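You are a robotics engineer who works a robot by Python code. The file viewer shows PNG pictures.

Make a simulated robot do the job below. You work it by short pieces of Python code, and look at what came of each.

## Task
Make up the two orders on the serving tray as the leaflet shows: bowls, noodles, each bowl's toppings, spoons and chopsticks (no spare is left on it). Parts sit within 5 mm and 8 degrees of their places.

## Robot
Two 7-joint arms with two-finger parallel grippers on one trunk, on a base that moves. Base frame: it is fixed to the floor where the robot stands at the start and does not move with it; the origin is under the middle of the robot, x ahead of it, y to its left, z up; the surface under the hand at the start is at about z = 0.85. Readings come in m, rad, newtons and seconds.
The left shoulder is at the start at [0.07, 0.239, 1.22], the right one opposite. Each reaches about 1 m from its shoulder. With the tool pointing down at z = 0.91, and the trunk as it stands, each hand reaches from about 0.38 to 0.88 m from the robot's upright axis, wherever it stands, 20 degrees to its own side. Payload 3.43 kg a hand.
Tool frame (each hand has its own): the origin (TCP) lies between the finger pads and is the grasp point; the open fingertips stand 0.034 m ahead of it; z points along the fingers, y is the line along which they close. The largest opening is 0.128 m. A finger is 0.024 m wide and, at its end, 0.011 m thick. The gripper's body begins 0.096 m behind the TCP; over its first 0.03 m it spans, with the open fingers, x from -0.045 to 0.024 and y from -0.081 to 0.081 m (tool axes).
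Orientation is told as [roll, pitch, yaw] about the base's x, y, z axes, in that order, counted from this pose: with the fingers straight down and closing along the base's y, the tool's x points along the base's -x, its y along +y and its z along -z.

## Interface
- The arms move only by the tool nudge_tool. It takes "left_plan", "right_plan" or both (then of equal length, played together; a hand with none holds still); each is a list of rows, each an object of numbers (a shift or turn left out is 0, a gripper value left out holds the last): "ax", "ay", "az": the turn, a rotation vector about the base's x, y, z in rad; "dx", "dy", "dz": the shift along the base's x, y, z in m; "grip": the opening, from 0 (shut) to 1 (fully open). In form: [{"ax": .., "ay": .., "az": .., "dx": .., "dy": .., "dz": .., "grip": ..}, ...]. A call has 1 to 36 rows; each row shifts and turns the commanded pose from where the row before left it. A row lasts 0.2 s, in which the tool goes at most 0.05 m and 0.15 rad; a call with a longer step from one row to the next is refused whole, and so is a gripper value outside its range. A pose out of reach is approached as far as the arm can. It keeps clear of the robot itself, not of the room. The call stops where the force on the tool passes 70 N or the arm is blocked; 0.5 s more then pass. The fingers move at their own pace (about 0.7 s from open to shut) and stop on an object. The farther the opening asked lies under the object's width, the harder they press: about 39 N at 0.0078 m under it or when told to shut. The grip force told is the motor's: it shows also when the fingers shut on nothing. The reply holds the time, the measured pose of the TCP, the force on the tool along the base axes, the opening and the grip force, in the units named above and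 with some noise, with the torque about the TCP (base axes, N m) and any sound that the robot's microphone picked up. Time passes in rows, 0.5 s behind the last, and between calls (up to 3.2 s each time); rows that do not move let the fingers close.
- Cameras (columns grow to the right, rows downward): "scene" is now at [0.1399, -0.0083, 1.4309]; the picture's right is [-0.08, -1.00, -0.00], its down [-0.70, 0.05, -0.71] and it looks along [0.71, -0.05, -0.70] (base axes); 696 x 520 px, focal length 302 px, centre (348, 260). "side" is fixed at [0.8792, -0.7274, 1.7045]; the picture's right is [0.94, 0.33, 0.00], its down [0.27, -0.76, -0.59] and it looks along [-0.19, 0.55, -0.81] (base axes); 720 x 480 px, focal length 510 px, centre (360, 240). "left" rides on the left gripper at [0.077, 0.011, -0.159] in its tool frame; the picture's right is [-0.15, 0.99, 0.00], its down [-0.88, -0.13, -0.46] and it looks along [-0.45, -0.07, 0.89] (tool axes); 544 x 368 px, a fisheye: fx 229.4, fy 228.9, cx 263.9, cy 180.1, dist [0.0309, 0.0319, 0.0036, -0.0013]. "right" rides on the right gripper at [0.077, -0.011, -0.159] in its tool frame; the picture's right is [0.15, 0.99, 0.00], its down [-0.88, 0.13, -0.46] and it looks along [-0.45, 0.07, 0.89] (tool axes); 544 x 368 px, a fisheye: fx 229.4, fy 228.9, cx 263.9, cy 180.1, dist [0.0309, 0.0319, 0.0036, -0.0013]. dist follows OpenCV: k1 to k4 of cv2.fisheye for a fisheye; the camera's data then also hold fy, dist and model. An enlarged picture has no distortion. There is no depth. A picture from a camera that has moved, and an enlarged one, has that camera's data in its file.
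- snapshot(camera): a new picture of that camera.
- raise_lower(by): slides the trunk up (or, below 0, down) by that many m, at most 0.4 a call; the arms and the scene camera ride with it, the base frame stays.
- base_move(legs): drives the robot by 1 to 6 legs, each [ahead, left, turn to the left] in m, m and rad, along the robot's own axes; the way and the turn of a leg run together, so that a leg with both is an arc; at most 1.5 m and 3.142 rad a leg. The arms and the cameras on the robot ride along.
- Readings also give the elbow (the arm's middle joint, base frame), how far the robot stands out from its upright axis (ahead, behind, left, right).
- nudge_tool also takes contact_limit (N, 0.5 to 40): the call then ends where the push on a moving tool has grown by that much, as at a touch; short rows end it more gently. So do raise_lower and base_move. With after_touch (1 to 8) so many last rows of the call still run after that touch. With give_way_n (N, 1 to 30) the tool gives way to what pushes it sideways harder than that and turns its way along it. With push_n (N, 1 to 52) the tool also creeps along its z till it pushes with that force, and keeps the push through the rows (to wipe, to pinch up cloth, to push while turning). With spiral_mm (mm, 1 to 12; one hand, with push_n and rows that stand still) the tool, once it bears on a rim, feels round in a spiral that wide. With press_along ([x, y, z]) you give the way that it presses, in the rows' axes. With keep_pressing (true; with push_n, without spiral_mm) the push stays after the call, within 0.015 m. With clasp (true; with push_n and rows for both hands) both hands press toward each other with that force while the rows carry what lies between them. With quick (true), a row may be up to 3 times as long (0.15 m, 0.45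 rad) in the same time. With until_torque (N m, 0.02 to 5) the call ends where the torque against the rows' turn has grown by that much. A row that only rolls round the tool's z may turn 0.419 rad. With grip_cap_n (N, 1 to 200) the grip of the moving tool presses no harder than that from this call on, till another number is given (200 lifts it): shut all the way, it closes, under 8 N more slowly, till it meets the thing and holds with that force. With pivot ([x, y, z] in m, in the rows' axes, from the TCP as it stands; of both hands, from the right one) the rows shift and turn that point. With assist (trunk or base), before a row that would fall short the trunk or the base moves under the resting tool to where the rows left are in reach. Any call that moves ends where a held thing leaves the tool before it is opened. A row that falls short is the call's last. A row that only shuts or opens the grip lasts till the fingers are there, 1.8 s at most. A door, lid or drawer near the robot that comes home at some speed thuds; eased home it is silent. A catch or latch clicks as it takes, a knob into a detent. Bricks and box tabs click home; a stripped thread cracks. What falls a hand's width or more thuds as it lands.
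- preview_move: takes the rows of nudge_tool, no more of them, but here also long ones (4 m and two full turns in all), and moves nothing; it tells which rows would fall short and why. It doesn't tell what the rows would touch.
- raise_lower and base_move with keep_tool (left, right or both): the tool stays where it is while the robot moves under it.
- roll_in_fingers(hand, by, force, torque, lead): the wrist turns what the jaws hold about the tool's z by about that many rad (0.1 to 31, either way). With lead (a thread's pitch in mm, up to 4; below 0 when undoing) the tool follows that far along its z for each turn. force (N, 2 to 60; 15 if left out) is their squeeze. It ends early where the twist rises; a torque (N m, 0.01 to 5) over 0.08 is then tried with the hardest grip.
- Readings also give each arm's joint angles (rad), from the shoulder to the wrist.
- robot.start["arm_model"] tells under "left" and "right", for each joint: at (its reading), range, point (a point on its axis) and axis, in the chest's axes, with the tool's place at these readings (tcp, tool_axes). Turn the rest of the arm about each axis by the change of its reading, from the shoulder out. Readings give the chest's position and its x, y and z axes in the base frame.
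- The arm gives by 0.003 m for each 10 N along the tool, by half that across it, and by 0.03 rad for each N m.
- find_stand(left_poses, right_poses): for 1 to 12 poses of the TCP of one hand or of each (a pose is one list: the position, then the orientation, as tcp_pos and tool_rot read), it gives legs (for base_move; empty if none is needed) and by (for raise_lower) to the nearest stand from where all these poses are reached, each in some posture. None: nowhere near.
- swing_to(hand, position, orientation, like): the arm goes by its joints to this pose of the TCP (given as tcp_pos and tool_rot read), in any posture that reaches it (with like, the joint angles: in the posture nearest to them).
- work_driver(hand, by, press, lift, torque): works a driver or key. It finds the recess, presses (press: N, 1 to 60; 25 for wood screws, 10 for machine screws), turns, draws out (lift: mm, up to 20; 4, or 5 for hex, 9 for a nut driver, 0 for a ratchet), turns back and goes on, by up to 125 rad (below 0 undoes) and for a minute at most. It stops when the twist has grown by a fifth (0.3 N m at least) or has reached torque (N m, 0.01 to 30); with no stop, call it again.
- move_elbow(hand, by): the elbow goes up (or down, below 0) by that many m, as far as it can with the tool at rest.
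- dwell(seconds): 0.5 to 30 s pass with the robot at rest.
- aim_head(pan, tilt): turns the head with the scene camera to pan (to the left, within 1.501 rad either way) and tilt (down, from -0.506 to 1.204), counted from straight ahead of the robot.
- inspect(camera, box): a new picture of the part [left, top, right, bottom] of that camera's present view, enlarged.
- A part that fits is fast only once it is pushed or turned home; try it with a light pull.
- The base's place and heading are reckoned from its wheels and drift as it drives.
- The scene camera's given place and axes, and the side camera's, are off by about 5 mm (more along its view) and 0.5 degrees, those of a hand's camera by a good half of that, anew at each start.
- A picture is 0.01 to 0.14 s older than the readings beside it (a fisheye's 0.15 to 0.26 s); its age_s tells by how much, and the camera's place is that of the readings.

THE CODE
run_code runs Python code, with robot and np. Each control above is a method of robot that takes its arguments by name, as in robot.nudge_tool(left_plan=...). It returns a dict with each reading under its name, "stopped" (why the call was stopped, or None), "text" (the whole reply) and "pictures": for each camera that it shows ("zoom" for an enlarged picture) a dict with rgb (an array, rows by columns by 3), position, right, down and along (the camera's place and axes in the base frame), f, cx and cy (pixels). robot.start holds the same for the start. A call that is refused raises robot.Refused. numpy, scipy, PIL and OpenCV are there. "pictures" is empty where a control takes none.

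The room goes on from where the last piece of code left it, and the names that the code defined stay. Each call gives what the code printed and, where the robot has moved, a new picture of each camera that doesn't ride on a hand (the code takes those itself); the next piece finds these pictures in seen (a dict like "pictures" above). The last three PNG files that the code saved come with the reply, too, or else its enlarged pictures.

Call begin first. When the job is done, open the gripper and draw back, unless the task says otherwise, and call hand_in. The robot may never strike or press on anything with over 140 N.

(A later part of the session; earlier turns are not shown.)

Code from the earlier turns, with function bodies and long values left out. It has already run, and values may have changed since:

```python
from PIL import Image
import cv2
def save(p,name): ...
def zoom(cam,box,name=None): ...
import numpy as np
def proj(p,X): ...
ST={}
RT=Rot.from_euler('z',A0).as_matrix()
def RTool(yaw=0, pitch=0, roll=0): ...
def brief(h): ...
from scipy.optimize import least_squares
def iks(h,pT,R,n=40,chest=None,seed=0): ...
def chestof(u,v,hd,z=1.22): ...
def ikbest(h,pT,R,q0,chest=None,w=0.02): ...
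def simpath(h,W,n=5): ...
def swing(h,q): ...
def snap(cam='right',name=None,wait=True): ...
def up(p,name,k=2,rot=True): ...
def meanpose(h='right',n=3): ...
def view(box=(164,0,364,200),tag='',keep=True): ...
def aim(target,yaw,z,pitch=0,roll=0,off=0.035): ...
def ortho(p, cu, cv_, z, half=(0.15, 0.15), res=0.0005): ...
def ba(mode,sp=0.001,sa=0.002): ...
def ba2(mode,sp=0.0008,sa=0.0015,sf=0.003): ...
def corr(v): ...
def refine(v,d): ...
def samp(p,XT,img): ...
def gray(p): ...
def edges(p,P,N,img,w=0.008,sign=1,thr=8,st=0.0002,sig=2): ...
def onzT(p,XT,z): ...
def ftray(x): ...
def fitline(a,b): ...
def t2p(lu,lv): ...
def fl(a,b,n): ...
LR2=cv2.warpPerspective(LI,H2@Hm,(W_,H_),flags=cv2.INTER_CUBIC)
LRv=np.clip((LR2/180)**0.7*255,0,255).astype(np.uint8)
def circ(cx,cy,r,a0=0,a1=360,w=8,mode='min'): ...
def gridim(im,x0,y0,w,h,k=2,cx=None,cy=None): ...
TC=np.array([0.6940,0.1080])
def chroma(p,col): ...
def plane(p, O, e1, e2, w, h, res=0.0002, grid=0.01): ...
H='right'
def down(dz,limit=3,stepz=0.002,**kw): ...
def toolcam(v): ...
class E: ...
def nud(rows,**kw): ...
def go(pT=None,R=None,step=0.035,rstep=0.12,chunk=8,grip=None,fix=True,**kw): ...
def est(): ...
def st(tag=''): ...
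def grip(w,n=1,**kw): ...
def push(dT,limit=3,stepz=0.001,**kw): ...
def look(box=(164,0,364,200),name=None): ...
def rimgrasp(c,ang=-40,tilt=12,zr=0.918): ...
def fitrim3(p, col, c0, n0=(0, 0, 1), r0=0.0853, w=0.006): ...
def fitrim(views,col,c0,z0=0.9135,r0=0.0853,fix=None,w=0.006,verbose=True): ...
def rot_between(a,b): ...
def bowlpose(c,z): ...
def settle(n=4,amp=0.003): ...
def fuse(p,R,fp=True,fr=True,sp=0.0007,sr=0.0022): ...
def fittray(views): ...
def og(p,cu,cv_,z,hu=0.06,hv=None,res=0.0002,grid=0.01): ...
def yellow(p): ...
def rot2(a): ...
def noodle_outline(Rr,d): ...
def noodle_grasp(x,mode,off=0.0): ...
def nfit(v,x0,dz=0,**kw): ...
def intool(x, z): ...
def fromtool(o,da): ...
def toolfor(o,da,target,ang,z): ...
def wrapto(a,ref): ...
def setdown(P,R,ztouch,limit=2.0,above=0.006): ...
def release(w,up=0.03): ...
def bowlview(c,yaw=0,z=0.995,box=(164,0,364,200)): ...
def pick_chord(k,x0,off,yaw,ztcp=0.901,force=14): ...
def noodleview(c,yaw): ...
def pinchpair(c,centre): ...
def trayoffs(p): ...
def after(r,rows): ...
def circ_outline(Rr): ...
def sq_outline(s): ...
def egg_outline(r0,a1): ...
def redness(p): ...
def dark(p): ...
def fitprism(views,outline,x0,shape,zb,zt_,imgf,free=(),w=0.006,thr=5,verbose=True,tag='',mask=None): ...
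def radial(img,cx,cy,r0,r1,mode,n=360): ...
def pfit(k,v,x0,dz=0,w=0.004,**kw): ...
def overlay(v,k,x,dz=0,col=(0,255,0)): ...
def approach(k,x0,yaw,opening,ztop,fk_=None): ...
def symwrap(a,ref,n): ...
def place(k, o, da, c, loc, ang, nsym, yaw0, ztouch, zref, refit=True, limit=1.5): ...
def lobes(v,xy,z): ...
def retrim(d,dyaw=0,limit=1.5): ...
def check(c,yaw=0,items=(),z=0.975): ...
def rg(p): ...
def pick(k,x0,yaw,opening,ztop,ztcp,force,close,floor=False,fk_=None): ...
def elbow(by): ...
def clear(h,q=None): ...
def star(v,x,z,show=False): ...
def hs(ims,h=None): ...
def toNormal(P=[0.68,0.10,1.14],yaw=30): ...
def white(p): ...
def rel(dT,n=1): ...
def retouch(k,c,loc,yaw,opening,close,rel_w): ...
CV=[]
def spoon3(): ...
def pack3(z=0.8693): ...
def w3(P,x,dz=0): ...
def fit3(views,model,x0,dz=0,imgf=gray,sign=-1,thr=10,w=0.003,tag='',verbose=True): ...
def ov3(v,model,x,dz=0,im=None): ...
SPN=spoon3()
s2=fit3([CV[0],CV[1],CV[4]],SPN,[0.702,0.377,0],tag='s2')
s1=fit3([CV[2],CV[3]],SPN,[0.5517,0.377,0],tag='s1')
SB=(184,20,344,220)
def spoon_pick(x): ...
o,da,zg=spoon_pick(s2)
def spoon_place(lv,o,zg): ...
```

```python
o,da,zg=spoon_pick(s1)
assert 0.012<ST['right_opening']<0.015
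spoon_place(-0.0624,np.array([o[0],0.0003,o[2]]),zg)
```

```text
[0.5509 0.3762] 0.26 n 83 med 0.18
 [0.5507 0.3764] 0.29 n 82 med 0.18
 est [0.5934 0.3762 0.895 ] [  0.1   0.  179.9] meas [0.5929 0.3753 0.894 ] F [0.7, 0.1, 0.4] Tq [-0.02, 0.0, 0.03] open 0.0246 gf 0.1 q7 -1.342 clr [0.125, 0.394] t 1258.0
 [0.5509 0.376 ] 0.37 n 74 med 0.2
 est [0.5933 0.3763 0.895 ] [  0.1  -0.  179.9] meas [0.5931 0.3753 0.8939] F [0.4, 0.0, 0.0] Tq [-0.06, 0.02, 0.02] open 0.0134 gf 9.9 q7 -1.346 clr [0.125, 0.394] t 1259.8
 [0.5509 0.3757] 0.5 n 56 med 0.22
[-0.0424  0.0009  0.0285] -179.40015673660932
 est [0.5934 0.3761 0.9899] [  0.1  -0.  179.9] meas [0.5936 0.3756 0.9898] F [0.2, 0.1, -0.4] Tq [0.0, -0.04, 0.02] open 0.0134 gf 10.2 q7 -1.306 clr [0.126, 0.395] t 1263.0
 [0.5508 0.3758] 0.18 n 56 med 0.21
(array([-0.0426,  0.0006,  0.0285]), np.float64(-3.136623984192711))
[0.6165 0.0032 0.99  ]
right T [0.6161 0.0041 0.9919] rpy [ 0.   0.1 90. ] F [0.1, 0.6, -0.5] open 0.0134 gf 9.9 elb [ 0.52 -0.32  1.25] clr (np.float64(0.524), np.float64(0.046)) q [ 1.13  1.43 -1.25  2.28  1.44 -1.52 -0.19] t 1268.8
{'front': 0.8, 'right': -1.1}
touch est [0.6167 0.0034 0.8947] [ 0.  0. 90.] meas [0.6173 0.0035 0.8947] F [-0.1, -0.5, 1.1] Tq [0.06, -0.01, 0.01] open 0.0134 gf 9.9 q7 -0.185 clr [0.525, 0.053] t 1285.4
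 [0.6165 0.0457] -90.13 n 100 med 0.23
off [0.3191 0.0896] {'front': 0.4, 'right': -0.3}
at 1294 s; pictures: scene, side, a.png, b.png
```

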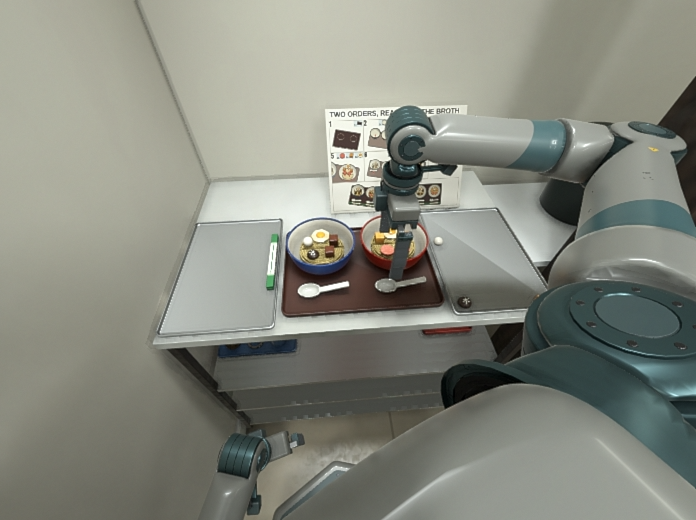

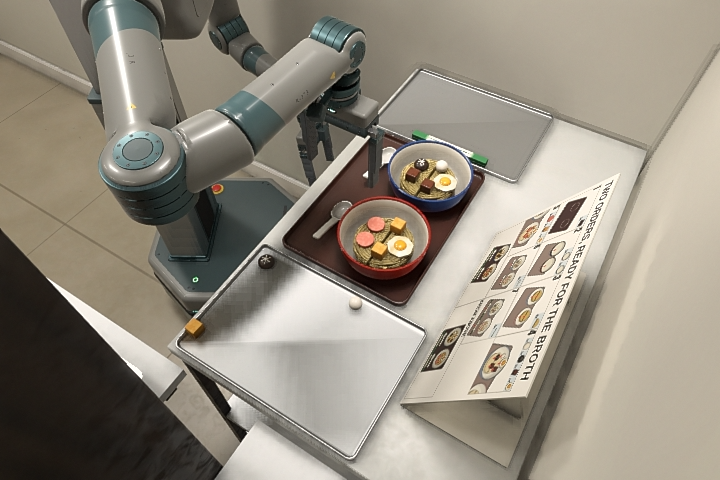

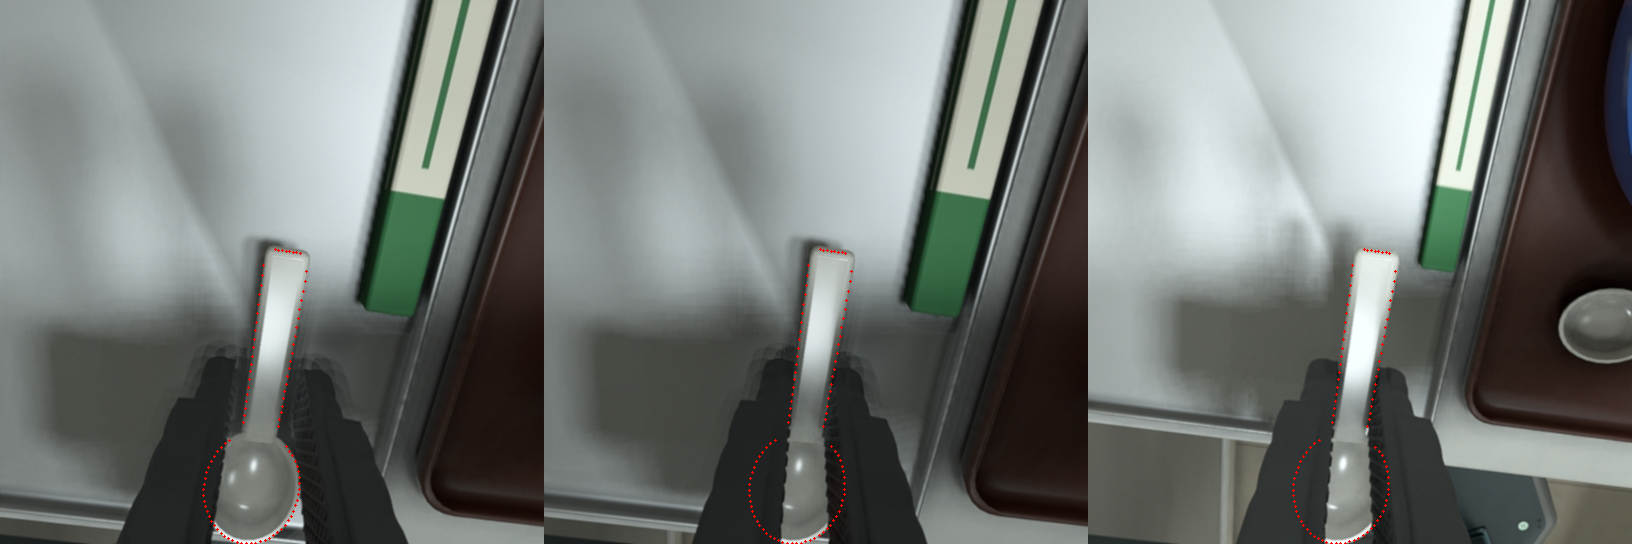

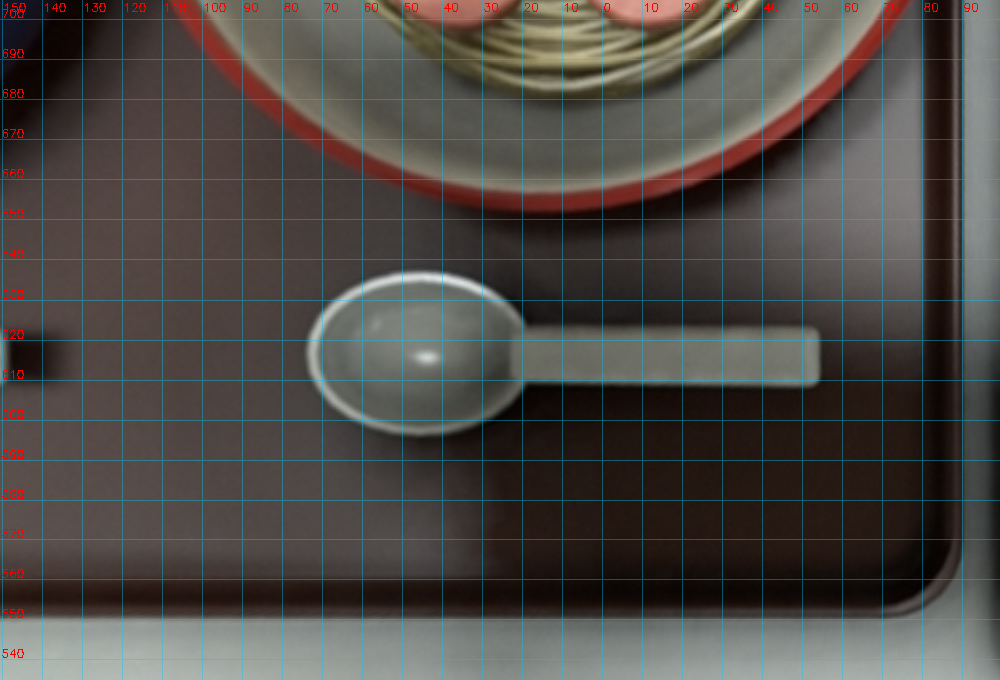

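```python
import inspect as _i
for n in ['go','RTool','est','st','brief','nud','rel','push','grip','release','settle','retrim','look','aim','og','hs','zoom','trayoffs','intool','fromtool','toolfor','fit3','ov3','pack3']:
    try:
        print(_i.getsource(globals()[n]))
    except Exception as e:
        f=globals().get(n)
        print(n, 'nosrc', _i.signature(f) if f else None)
print(brief(H))
```

```text
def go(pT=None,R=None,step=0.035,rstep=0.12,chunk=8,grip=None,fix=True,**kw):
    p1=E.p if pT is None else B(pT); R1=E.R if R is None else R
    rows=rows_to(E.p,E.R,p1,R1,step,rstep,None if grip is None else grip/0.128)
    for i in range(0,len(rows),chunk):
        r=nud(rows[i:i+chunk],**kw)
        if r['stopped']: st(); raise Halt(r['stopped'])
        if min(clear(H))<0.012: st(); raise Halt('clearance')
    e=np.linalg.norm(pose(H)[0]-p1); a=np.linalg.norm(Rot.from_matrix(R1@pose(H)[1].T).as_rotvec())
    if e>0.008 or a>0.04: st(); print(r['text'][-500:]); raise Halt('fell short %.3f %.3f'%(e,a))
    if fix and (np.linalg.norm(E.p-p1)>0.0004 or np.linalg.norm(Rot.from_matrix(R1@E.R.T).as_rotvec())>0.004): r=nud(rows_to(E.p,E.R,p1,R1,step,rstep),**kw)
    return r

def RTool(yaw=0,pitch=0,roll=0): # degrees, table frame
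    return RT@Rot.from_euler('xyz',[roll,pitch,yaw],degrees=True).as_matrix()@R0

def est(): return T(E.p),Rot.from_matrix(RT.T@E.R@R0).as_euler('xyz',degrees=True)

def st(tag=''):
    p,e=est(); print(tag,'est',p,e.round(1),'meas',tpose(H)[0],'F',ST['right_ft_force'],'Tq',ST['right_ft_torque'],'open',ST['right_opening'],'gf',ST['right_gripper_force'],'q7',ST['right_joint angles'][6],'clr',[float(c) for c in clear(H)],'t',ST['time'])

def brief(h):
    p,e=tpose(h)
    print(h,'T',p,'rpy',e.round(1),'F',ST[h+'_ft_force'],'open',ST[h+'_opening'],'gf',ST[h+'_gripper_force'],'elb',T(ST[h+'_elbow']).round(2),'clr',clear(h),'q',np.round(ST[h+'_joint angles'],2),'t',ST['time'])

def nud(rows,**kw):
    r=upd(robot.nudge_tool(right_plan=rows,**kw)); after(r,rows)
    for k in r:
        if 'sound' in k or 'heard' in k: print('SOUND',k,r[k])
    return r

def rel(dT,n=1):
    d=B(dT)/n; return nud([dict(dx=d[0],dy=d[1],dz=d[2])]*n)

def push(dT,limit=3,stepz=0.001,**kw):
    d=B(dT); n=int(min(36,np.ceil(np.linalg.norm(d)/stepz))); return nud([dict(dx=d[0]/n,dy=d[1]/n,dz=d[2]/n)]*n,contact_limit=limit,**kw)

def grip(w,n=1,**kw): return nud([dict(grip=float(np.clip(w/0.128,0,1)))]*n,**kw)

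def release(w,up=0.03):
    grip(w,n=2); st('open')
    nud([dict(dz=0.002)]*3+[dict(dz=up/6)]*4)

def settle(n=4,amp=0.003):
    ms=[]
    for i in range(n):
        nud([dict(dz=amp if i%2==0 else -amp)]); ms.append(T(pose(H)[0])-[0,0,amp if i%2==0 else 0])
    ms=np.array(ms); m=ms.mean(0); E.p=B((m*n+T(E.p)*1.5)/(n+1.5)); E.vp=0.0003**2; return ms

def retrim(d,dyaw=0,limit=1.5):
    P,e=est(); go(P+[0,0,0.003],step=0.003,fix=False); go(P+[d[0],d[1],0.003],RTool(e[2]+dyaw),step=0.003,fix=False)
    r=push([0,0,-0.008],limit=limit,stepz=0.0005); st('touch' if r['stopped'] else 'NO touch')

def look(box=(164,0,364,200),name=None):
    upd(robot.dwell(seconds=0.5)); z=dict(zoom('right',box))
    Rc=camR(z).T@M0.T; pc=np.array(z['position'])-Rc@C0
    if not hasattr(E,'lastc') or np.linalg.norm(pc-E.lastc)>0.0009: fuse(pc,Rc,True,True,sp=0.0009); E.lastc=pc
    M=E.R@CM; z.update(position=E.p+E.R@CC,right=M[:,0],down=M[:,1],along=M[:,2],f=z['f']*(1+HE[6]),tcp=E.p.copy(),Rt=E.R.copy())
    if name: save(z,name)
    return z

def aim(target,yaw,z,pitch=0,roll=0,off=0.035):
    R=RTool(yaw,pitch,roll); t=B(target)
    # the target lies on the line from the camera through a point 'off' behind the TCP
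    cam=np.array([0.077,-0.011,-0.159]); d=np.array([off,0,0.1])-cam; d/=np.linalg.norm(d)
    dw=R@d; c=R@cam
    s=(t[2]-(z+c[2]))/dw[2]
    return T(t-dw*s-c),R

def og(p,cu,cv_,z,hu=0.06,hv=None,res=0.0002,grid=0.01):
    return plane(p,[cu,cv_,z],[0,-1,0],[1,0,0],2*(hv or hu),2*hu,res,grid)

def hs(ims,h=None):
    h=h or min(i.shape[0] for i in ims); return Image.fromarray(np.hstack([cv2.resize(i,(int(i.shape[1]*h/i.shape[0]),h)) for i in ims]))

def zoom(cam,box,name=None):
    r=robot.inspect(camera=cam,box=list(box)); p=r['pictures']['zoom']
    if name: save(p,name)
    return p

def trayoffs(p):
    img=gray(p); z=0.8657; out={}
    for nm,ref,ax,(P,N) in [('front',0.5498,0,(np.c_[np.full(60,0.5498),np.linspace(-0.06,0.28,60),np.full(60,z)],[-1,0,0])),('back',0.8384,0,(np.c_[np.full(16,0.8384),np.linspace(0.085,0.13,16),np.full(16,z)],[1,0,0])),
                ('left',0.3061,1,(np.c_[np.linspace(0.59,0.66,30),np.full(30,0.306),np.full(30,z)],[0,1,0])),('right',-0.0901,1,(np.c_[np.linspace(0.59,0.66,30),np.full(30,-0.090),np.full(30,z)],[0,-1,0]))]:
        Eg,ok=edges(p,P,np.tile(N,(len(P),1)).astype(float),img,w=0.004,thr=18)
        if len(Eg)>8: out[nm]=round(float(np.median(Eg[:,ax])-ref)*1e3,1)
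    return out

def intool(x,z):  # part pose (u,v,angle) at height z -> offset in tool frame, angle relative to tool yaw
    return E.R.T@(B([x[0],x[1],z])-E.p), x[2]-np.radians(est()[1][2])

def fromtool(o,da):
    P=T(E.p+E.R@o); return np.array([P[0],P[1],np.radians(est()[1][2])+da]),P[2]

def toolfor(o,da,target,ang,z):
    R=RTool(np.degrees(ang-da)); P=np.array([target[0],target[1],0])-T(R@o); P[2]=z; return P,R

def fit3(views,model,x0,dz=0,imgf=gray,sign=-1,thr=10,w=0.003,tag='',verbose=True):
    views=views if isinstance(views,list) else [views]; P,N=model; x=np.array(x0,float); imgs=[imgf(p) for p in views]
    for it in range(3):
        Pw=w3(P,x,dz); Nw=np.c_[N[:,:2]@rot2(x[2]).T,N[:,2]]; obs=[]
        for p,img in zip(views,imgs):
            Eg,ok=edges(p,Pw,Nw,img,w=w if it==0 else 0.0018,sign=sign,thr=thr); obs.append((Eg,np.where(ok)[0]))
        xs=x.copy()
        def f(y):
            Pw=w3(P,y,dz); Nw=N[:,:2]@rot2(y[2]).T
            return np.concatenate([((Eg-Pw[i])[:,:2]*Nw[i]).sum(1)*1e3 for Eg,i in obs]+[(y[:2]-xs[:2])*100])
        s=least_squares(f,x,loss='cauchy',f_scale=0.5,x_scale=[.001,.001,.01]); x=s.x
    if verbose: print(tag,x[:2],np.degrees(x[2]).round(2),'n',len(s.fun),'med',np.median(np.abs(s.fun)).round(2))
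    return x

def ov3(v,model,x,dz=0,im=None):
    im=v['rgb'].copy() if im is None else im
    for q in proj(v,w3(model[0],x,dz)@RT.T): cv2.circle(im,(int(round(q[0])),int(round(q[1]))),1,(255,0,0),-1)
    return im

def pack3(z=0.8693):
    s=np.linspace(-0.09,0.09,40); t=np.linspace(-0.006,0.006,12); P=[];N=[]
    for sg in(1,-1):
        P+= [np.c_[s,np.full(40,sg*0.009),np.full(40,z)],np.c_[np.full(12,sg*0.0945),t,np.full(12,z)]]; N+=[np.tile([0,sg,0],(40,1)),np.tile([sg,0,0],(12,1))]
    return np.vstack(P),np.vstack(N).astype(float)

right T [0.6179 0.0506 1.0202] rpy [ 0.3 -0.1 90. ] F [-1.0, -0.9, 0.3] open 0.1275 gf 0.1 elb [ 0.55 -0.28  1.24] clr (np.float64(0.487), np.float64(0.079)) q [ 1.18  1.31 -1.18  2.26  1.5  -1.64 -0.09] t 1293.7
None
at 1294 s; pictures: none, as the robot has not moved
```

```python
r=robot.snapshot(camera='scene'); save(r['pictures']['scene'],'sc.png')
r=robot.snapshot(camera='side'); save(r['pictures']['side'],'sd.png')
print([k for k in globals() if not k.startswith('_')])
import os; print(os.getcwd(), sorted(os.listdir('.'))[:200])
```

```text
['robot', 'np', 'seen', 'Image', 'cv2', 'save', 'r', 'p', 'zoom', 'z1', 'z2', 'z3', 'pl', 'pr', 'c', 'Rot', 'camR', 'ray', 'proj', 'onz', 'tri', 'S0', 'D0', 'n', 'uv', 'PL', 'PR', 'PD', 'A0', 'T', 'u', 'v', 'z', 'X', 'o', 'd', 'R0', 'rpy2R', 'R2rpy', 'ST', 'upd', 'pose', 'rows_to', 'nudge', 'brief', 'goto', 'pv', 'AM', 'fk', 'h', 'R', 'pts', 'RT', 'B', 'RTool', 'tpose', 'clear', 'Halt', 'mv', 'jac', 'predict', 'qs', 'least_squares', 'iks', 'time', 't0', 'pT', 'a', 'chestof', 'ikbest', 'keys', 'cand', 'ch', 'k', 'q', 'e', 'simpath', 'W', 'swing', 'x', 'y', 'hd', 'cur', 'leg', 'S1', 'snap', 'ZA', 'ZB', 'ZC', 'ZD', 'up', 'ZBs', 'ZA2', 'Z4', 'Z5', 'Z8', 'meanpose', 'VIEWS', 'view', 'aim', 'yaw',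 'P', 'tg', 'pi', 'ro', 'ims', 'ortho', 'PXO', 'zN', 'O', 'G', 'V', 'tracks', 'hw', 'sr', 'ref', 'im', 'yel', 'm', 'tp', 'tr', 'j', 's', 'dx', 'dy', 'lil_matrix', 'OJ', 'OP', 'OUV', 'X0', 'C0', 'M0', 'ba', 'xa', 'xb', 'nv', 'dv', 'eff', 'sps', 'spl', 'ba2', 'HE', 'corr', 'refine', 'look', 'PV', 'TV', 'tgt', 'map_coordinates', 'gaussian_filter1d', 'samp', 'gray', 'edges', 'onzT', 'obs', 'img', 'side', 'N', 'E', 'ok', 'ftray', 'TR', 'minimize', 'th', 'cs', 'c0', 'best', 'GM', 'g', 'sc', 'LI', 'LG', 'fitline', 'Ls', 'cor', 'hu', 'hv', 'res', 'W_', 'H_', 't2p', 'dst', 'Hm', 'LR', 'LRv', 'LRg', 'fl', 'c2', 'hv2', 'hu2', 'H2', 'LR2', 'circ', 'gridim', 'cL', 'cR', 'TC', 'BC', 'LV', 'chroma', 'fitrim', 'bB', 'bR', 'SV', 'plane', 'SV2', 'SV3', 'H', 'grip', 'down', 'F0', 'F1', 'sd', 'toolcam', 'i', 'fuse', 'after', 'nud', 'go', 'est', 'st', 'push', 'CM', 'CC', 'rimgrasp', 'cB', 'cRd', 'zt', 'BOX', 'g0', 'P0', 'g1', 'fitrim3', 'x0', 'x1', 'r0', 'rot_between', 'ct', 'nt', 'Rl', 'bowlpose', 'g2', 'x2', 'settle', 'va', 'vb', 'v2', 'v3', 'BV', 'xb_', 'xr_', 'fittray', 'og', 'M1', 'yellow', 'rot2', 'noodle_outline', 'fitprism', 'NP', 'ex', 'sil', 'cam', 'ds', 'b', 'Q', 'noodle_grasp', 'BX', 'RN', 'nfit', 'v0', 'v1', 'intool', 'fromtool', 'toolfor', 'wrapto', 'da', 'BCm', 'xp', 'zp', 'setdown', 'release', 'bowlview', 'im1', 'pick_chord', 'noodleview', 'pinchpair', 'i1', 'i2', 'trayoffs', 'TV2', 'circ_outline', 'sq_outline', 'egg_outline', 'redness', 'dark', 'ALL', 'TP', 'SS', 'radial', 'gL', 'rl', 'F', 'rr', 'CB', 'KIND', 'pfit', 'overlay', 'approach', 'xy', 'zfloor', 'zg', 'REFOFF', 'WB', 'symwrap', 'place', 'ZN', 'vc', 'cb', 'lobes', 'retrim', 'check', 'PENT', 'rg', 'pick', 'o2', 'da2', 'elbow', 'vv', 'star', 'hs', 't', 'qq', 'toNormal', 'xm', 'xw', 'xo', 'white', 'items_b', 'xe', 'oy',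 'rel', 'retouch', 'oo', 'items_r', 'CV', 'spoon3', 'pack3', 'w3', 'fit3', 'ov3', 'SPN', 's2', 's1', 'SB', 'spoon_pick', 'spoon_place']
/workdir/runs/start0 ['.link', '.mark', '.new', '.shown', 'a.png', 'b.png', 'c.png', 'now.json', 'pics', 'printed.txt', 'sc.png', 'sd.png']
at 1294 s; pictures: sc.png, sd.png
```

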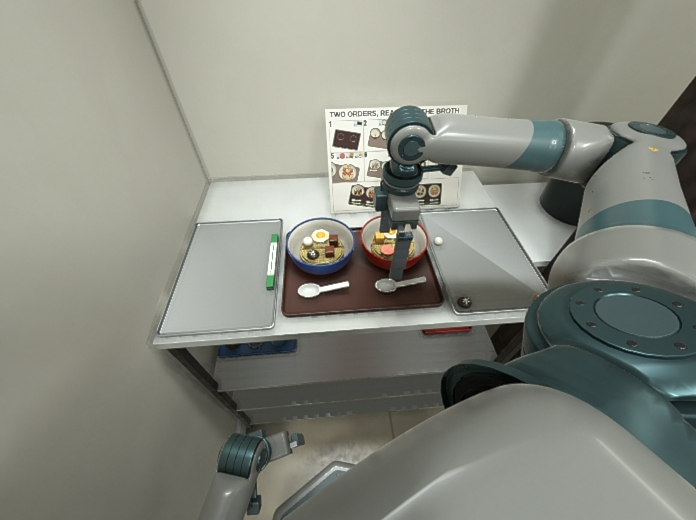

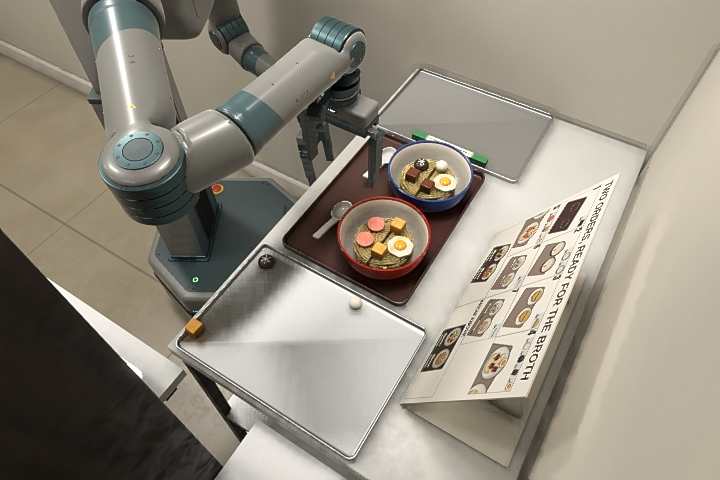

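```python
for n in ['LR','LRv','LR2','LI']:
    x=globals()[n]; print(n,type(x),getattr(x,'shape',None))
print(type(CV),len(CV))
Image.fromarray(LRv if isinstance(LRv,np.ndarray) else LRv['rgb']).save('a.png')
hs([v['rgb'] for v in CV][:3]).save('b.png')
Image.fromarray(LR2).save('c.png')
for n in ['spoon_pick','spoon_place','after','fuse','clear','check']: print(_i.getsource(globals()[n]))
```

```text
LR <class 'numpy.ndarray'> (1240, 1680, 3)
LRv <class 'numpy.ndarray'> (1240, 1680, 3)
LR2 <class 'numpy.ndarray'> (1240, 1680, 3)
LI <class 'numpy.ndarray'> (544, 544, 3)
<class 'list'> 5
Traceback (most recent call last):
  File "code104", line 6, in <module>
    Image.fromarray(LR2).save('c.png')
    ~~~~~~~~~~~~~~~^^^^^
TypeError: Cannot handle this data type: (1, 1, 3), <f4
at 1294 s; pictures: a.png, b.png
```

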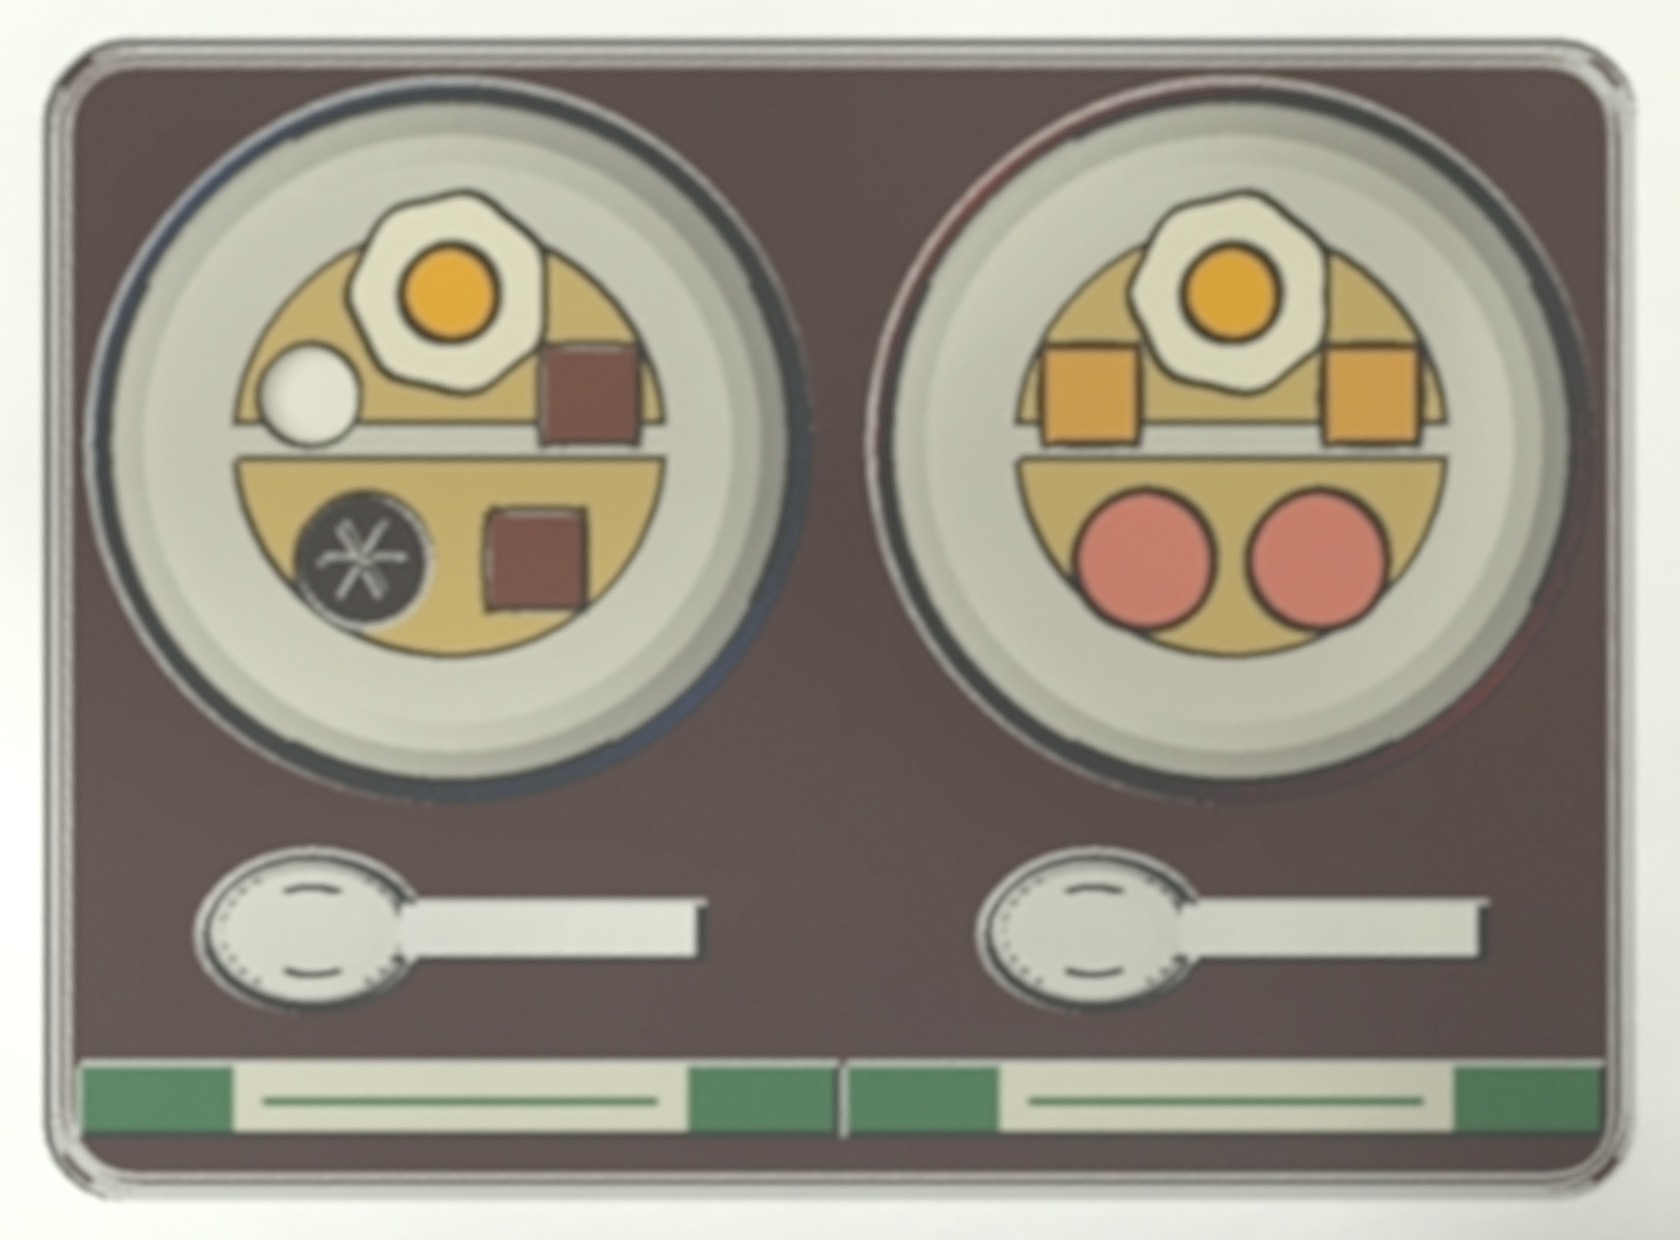

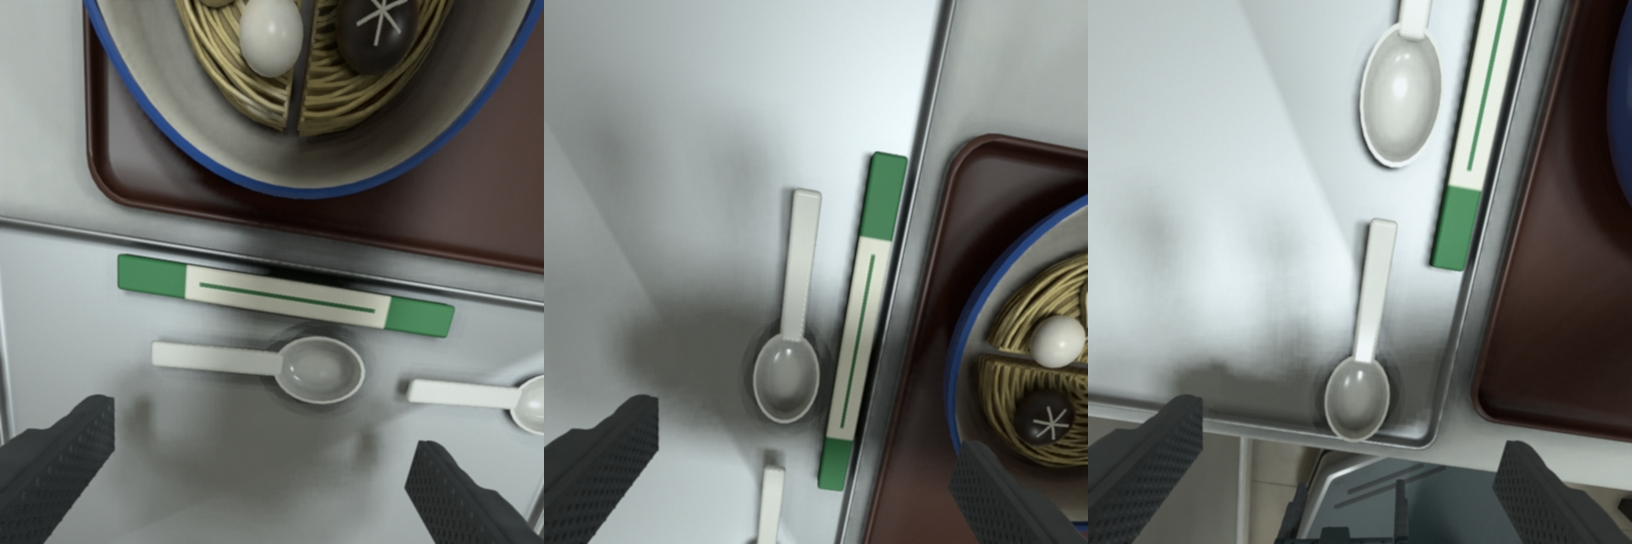

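```python
z=zoom('scene',(245,225,305,300)); save(z,'a.png')
go([0.66,0.20,1.03],RTool(90)); go([0.7267,0.36,1.02],RTool(90)); st()
v=look((124,0,404,230)); save(v,'b.png')
```

```text
 est [0.7265 0.3597 1.0199] [-0.1 -0.  90. ] meas [0.726  0.359  1.0198] F [0.6, 0.1, 0.1] Tq [0.0, -0.02, -0.01] open 0.1275 gf 0.0 q7 -0.115 clr [0.177, 0.387] t 1297.7
at 1298 s; pictures: scene, side, a.png, b.png
```

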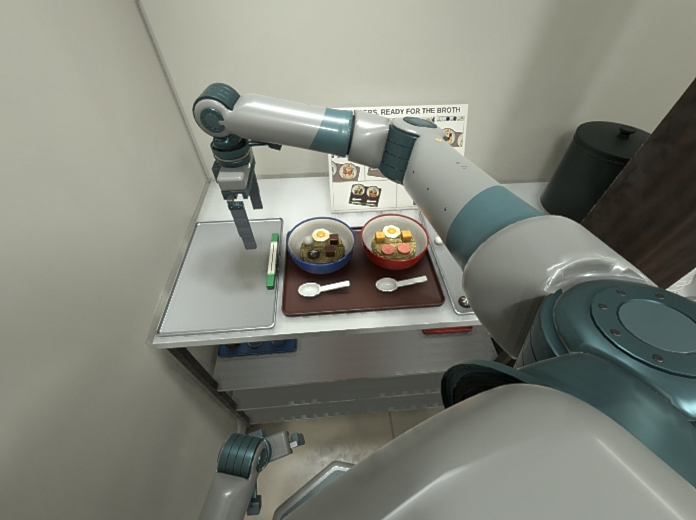

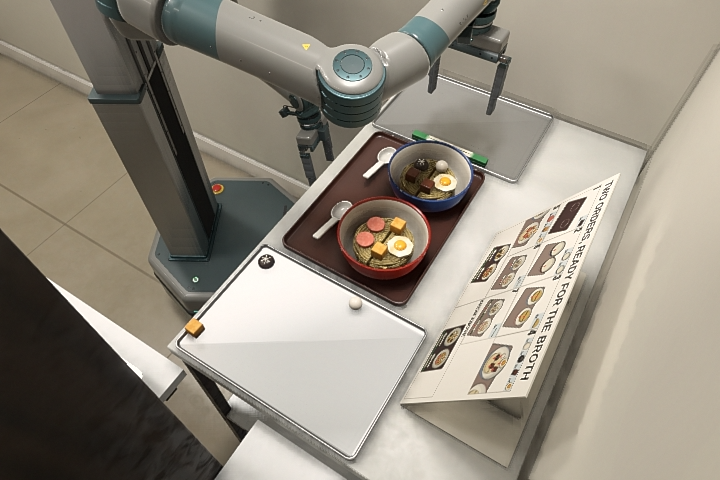

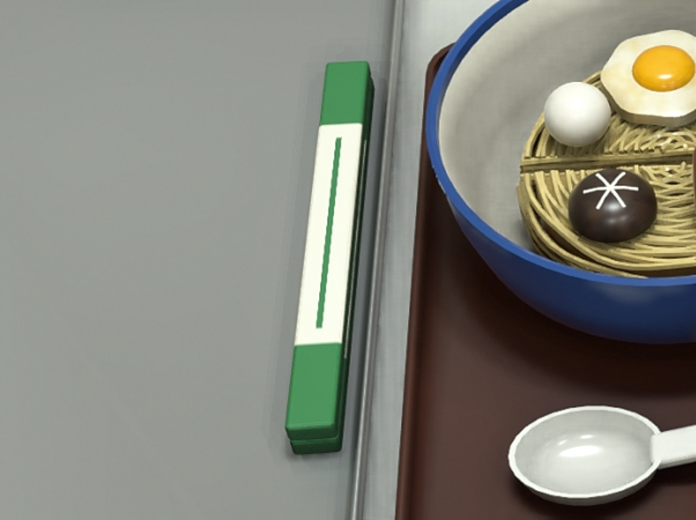

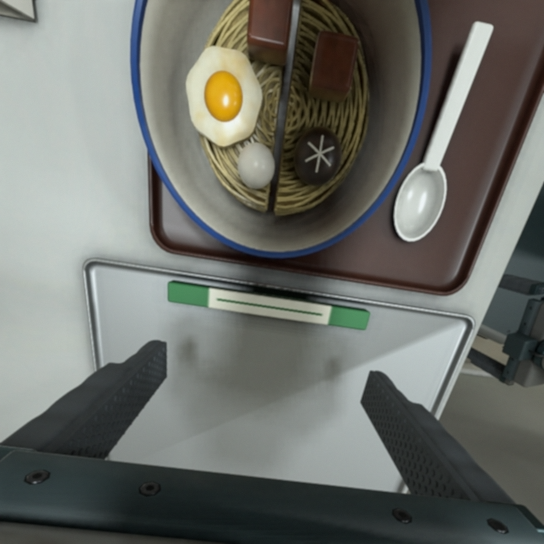

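```python
def pkobs(v,x,z,srange=(-0.043,0.043),ends=(1,-1)):
    img=v['rgb'][:,:,0].astype(float); a=np.array([np.cos(x[2]),np.sin(x[2])]); n=np.array([-a[1],a[0]]); Hh,Ww=img.shape
    def sm(P2):
        q=proj(v,np.c_[P2,np.full(len(P2),z)]@RT.T)
        if q[:,0].min()<1 or q[:,1].min()<1 or q[:,0].max()>Ww-2 or q[:,1].max()>Hh-2: return None
        return samp(v,np.c_[P2,np.full(len(P2),z)],img)
    L=[];En=[]
    t=np.linspace(-0.005,0.005,51)
    for s in np.linspace(*srange,30):
        I=sm(x[:2]+s*a+t[:,None]*n)
        if I is None: continue
        hi=np.percentile(I,75); lo=I.min()
        if hi<90 or lo>0.8*hi or min(I[:3].mean(),I[-3:].mean())<0.7*hi: continue
        w=np.clip(hi-0.3*(hi-lo)-I,0,None); L.append(x[:2]+s*a+(w@t/w.sum())*n)
    ss=np.linspace(-0.005,0.005,51)
    for sg in ends:
        for tt in(-0.005,-0.0035,0.0035,0.005):
            I=sm(x[:2]+(sg*(0.057+ss))[:,None]*a+tt*n)
            if I is None: continue
            hi=I[:8].mean(); lo=I[-8:].mean()
            if hi<90 or lo>0.7*hi: continue
            f=np.clip((I-lo)/(hi-lo),0,1); e=ss[0]-0.0001+f.sum()*0.0002; En.append((sg,x[:2]+sg*(0.057+e)*a+tt*n))
    return np.array(L),En
def pkfit(v,x0,z,tag='',hl=0.057,**kw):
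    x=np.array(x0,float)
    for it in range(3):
        L,En=pkobs(v,x,z,**kw); xs=x.copy()
        def f(y):
            a=np.array([np.cos(y[2]),np.sin(y[2])]); n=np.array([-a[1],a[0]])
            r=list((L-y[:2])@n*1e3) if len(L) else []
            r+=[((p-y[:2])@a-sg*hl)*1e3 for sg,p in En]; return np.r_[r,(y[:2]-xs[:2])*30,(y[2]-xs[2])*3]
        s=least_squares(f,x,loss='soft_l1',f_scale=1.0,x_scale=[.001,.001,.01]); x=s.x
    a=np.array([np.cos(x[2]),np.sin(x[2])]); ee={sg:round(float(np.mean([(p-x[:2])@a for g,p in En if g==sg]))*1e3,1) for sg in(1,-1) if any(g==sg for g,p in En)}
    print(tag,x[:2],np.degrees(x[2]).round(2),'nL',len(L),'nE',len(En),ee,'med',np.median(np.abs(s.fun)).round(2)); return x
vs=[look((164,40,364,200))]
P,R=aim([0.7267,0.338,0.87],180,0.99); print(P); go([P[0],P[1],1.02],R); go(P,R); st(); vs.append(look((144,0,384,200)))
for z in(0.867,0.870,0.873):
    for v in vs+CV[:2]: pkfit(v,[0.7267,0.338,0],z,tag=z)
hs([vs[1]['rgb'],og(vs[1],0.7267,0.338,0.870,0.11,0.04,res=0.00025)]).save('a.png')
```

```text
[0.6949 0.3388 0.99  ]
 est [0.6949 0.3388 0.99  ] [  0.   0. 180.] meas [0.6942 0.3396 0.9911] F [0.3, -0.9, 0.0] Tq [-0.03, -0.01, 0.01] open 0.1275 gf 0.0 q7 -1.592 clr [0.162, 0.365] t 1304.2
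0.867 [0.7278 0.3392] 0.08 nL 30 nE 8 {1: 57.8, -1: -57.8} med 0.01
0.867 [0.7272 0.3377] 0.15 nL 30 nE 8 {1: 57.8, -1: -57.8} med 0.02
0.867 [0.7262 0.3381] 0.06 nL 30 nE 8 {1: 57.9, -1: -57.9} med 0.02
0.867 [0.7269 0.338 ] -0.15 nL 30 nE 8 {1: 57.9, -1: -57.9} med 0.01
0.87 [0.7279 0.3386] 0.08 nL 30 nE 8 {1: 57.2, -1: -57.2} med 0.01
0.87 [0.7277 0.3378] 0.16 nL 30 nE 8 {1: 57.2, -1: -57.2} med 0.03
0.87 [0.7264 0.3379] 0.06 nL 30 nE 8 {1: 57.3, -1: -57.3} med 0.02
0.87 [0.7274 0.3384] -0.15 nL 30 nE 8 {1: 57.3, -1: -57.3} med 0.02
0.873 [0.7279 0.3381] 0.09 nL 30 nE 8 {1: 56.7, -1: -56.7} med 0.01
0.873 [0.7281 0.3379] 0.16 nL 30 nE 8 {1: 56.6, -1: -56.6} med 0.03
0.873 [0.7265 0.3376] 0.06 nL 30 nE 8 {1: 56.7, -1: -56.7} med 0.02
0.873 [0.7279 0.3387] -0.15 nL 30 nE 8 {1: 56.7, -1: -56.7} med 0.02
at 1305 s; pictures: scene, side, a.png
```

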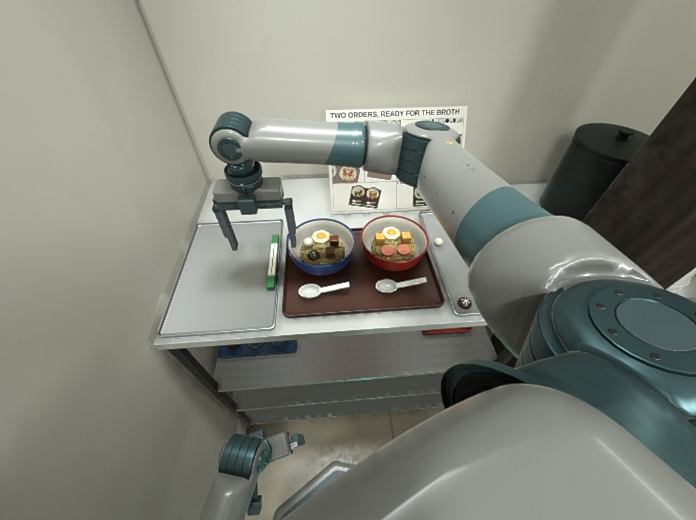

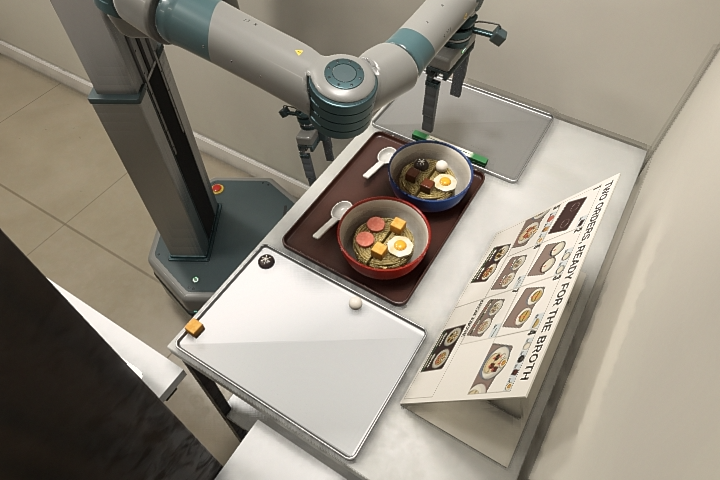

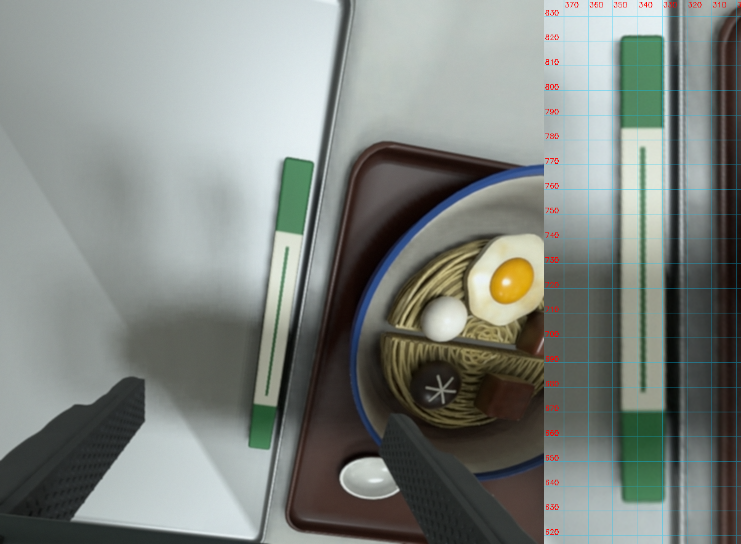

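```python
x=np.array([0.7275,0.3380,0.001]); PB=(144,20,384,230)
go([*x[:2],0.99],RTool(180),grip=0.028,chunk=5); go([*x[:2],0.955],step=0.015)
v=look(PB); x1=pkfit(v,x,0.870)
r=push([0,0,-0.035],limit=2.5,stepz=0.004); assert not r['stopped']
v=look(PB); x2=pkfit(v,x1,0.870); st()
settle(4); go([*x2[:2],0.915],RTool(180+np.degrees(x2[2])),step=0.002); st()
v=look(PB); x3=pkfit(v,x2,0.870); save(v,'a.png')
z=zoom('scene',(245,225,305,300)); save(z,'b.png')
```

```text
[0.7267 0.339 ] 0.05 nL 30 nE 8 {1: 57.5, -1: -57.5} med 0.02
 [0.727  0.3382] -0.0 nL 30 nE 8 {1: 57.4, -1: -57.4} med 0.01
 est [0.7276 0.338  0.9203] [ -0.1   0.1 180. ] meas [0.7276 0.3375 0.9211] F [0.2, 0.2, 0.3] Tq [-0.01, -0.03, 0.01] open 0.0275 gf 0.1 q7 -1.714 clr [0.163, 0.37] t 1313.5
 est [0.7271 0.3381 0.915 ] [  0.   0. 180.] meas [0.7273 0.3375 0.9152] F [0.7, 0.2, -0.9] Tq [-0.01, 0.02, -0.01] open 0.0275 gf 0.0 q7 -1.716 clr [0.165, 0.369] t 1316.9
 [0.7266 0.3395] 0.03 nL 30 nE 8 {1: 57.7, -1: -57.7} med 0.02
at 1317 s; pictures: scene, side, a.png, b.png
```

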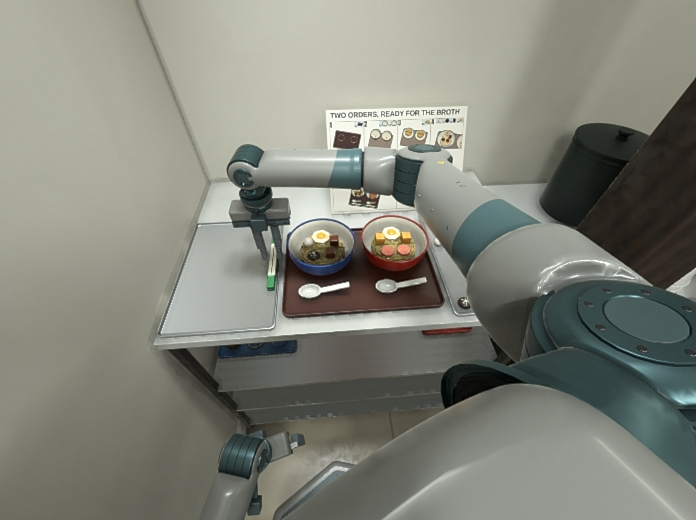

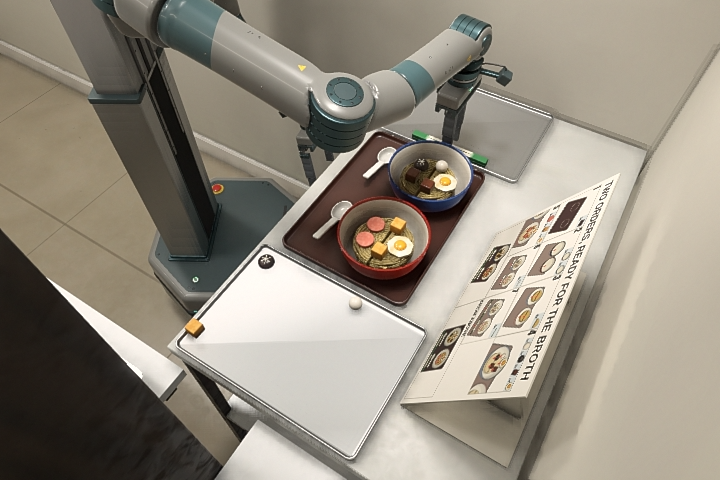

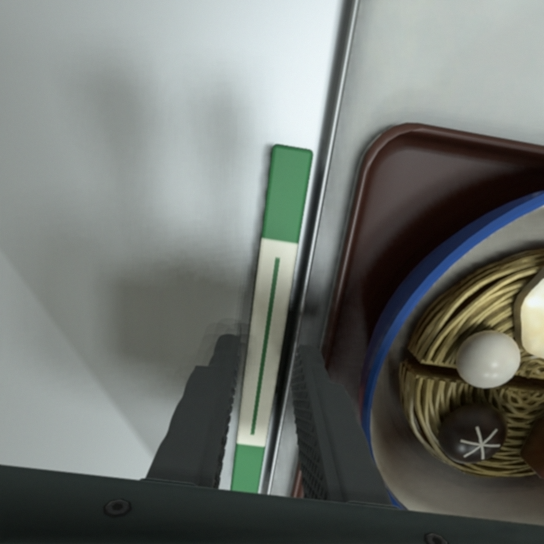

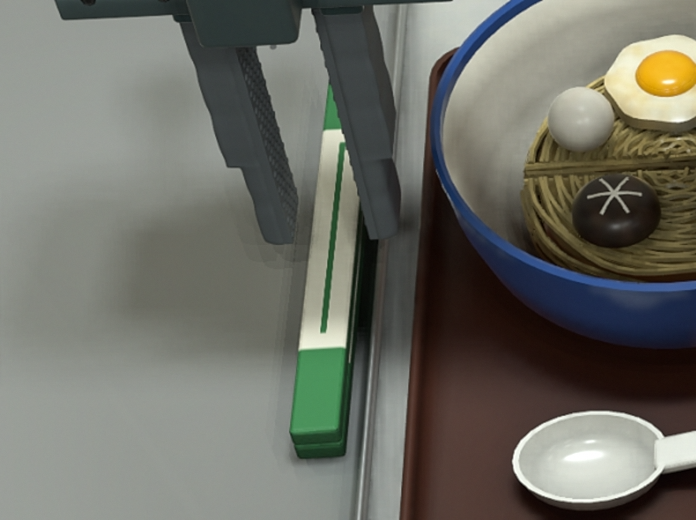

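```python
go([0.7268,0.3389,0.912],step=0.002); 
r=push([0,0,-0.013],limit=1.5,stepz=0.001); st(r['stopped'])
v0=look(PB); x3=pkfit(v0,x3,0.870); print(intool(x3,0.870)); save(v0,'a.png')
z=zoom('scene',(255,240,295,280)); save(z,'b.png')
```

```text
None est [0.7269 0.3389 0.8993] [ -0.   0. 180.] meas [0.7277 0.3397 0.9009] F [-0.2, 0.1, 0.4] Tq [0.0, 0.01, 0.0] open 0.0275 gf 0.0 q7 -1.719 clr [0.161, 0.373] t 1321.0
 [0.7264 0.3383] 0.05 nL 30 nE 8 {1: 57.4, -1: -57.4} med 0.01
(array([-0.0006,  0.0008,  0.0295]), np.float64(-3.14056389436052))
at 1322 s; pictures: scene, side, a.png, b.png
```

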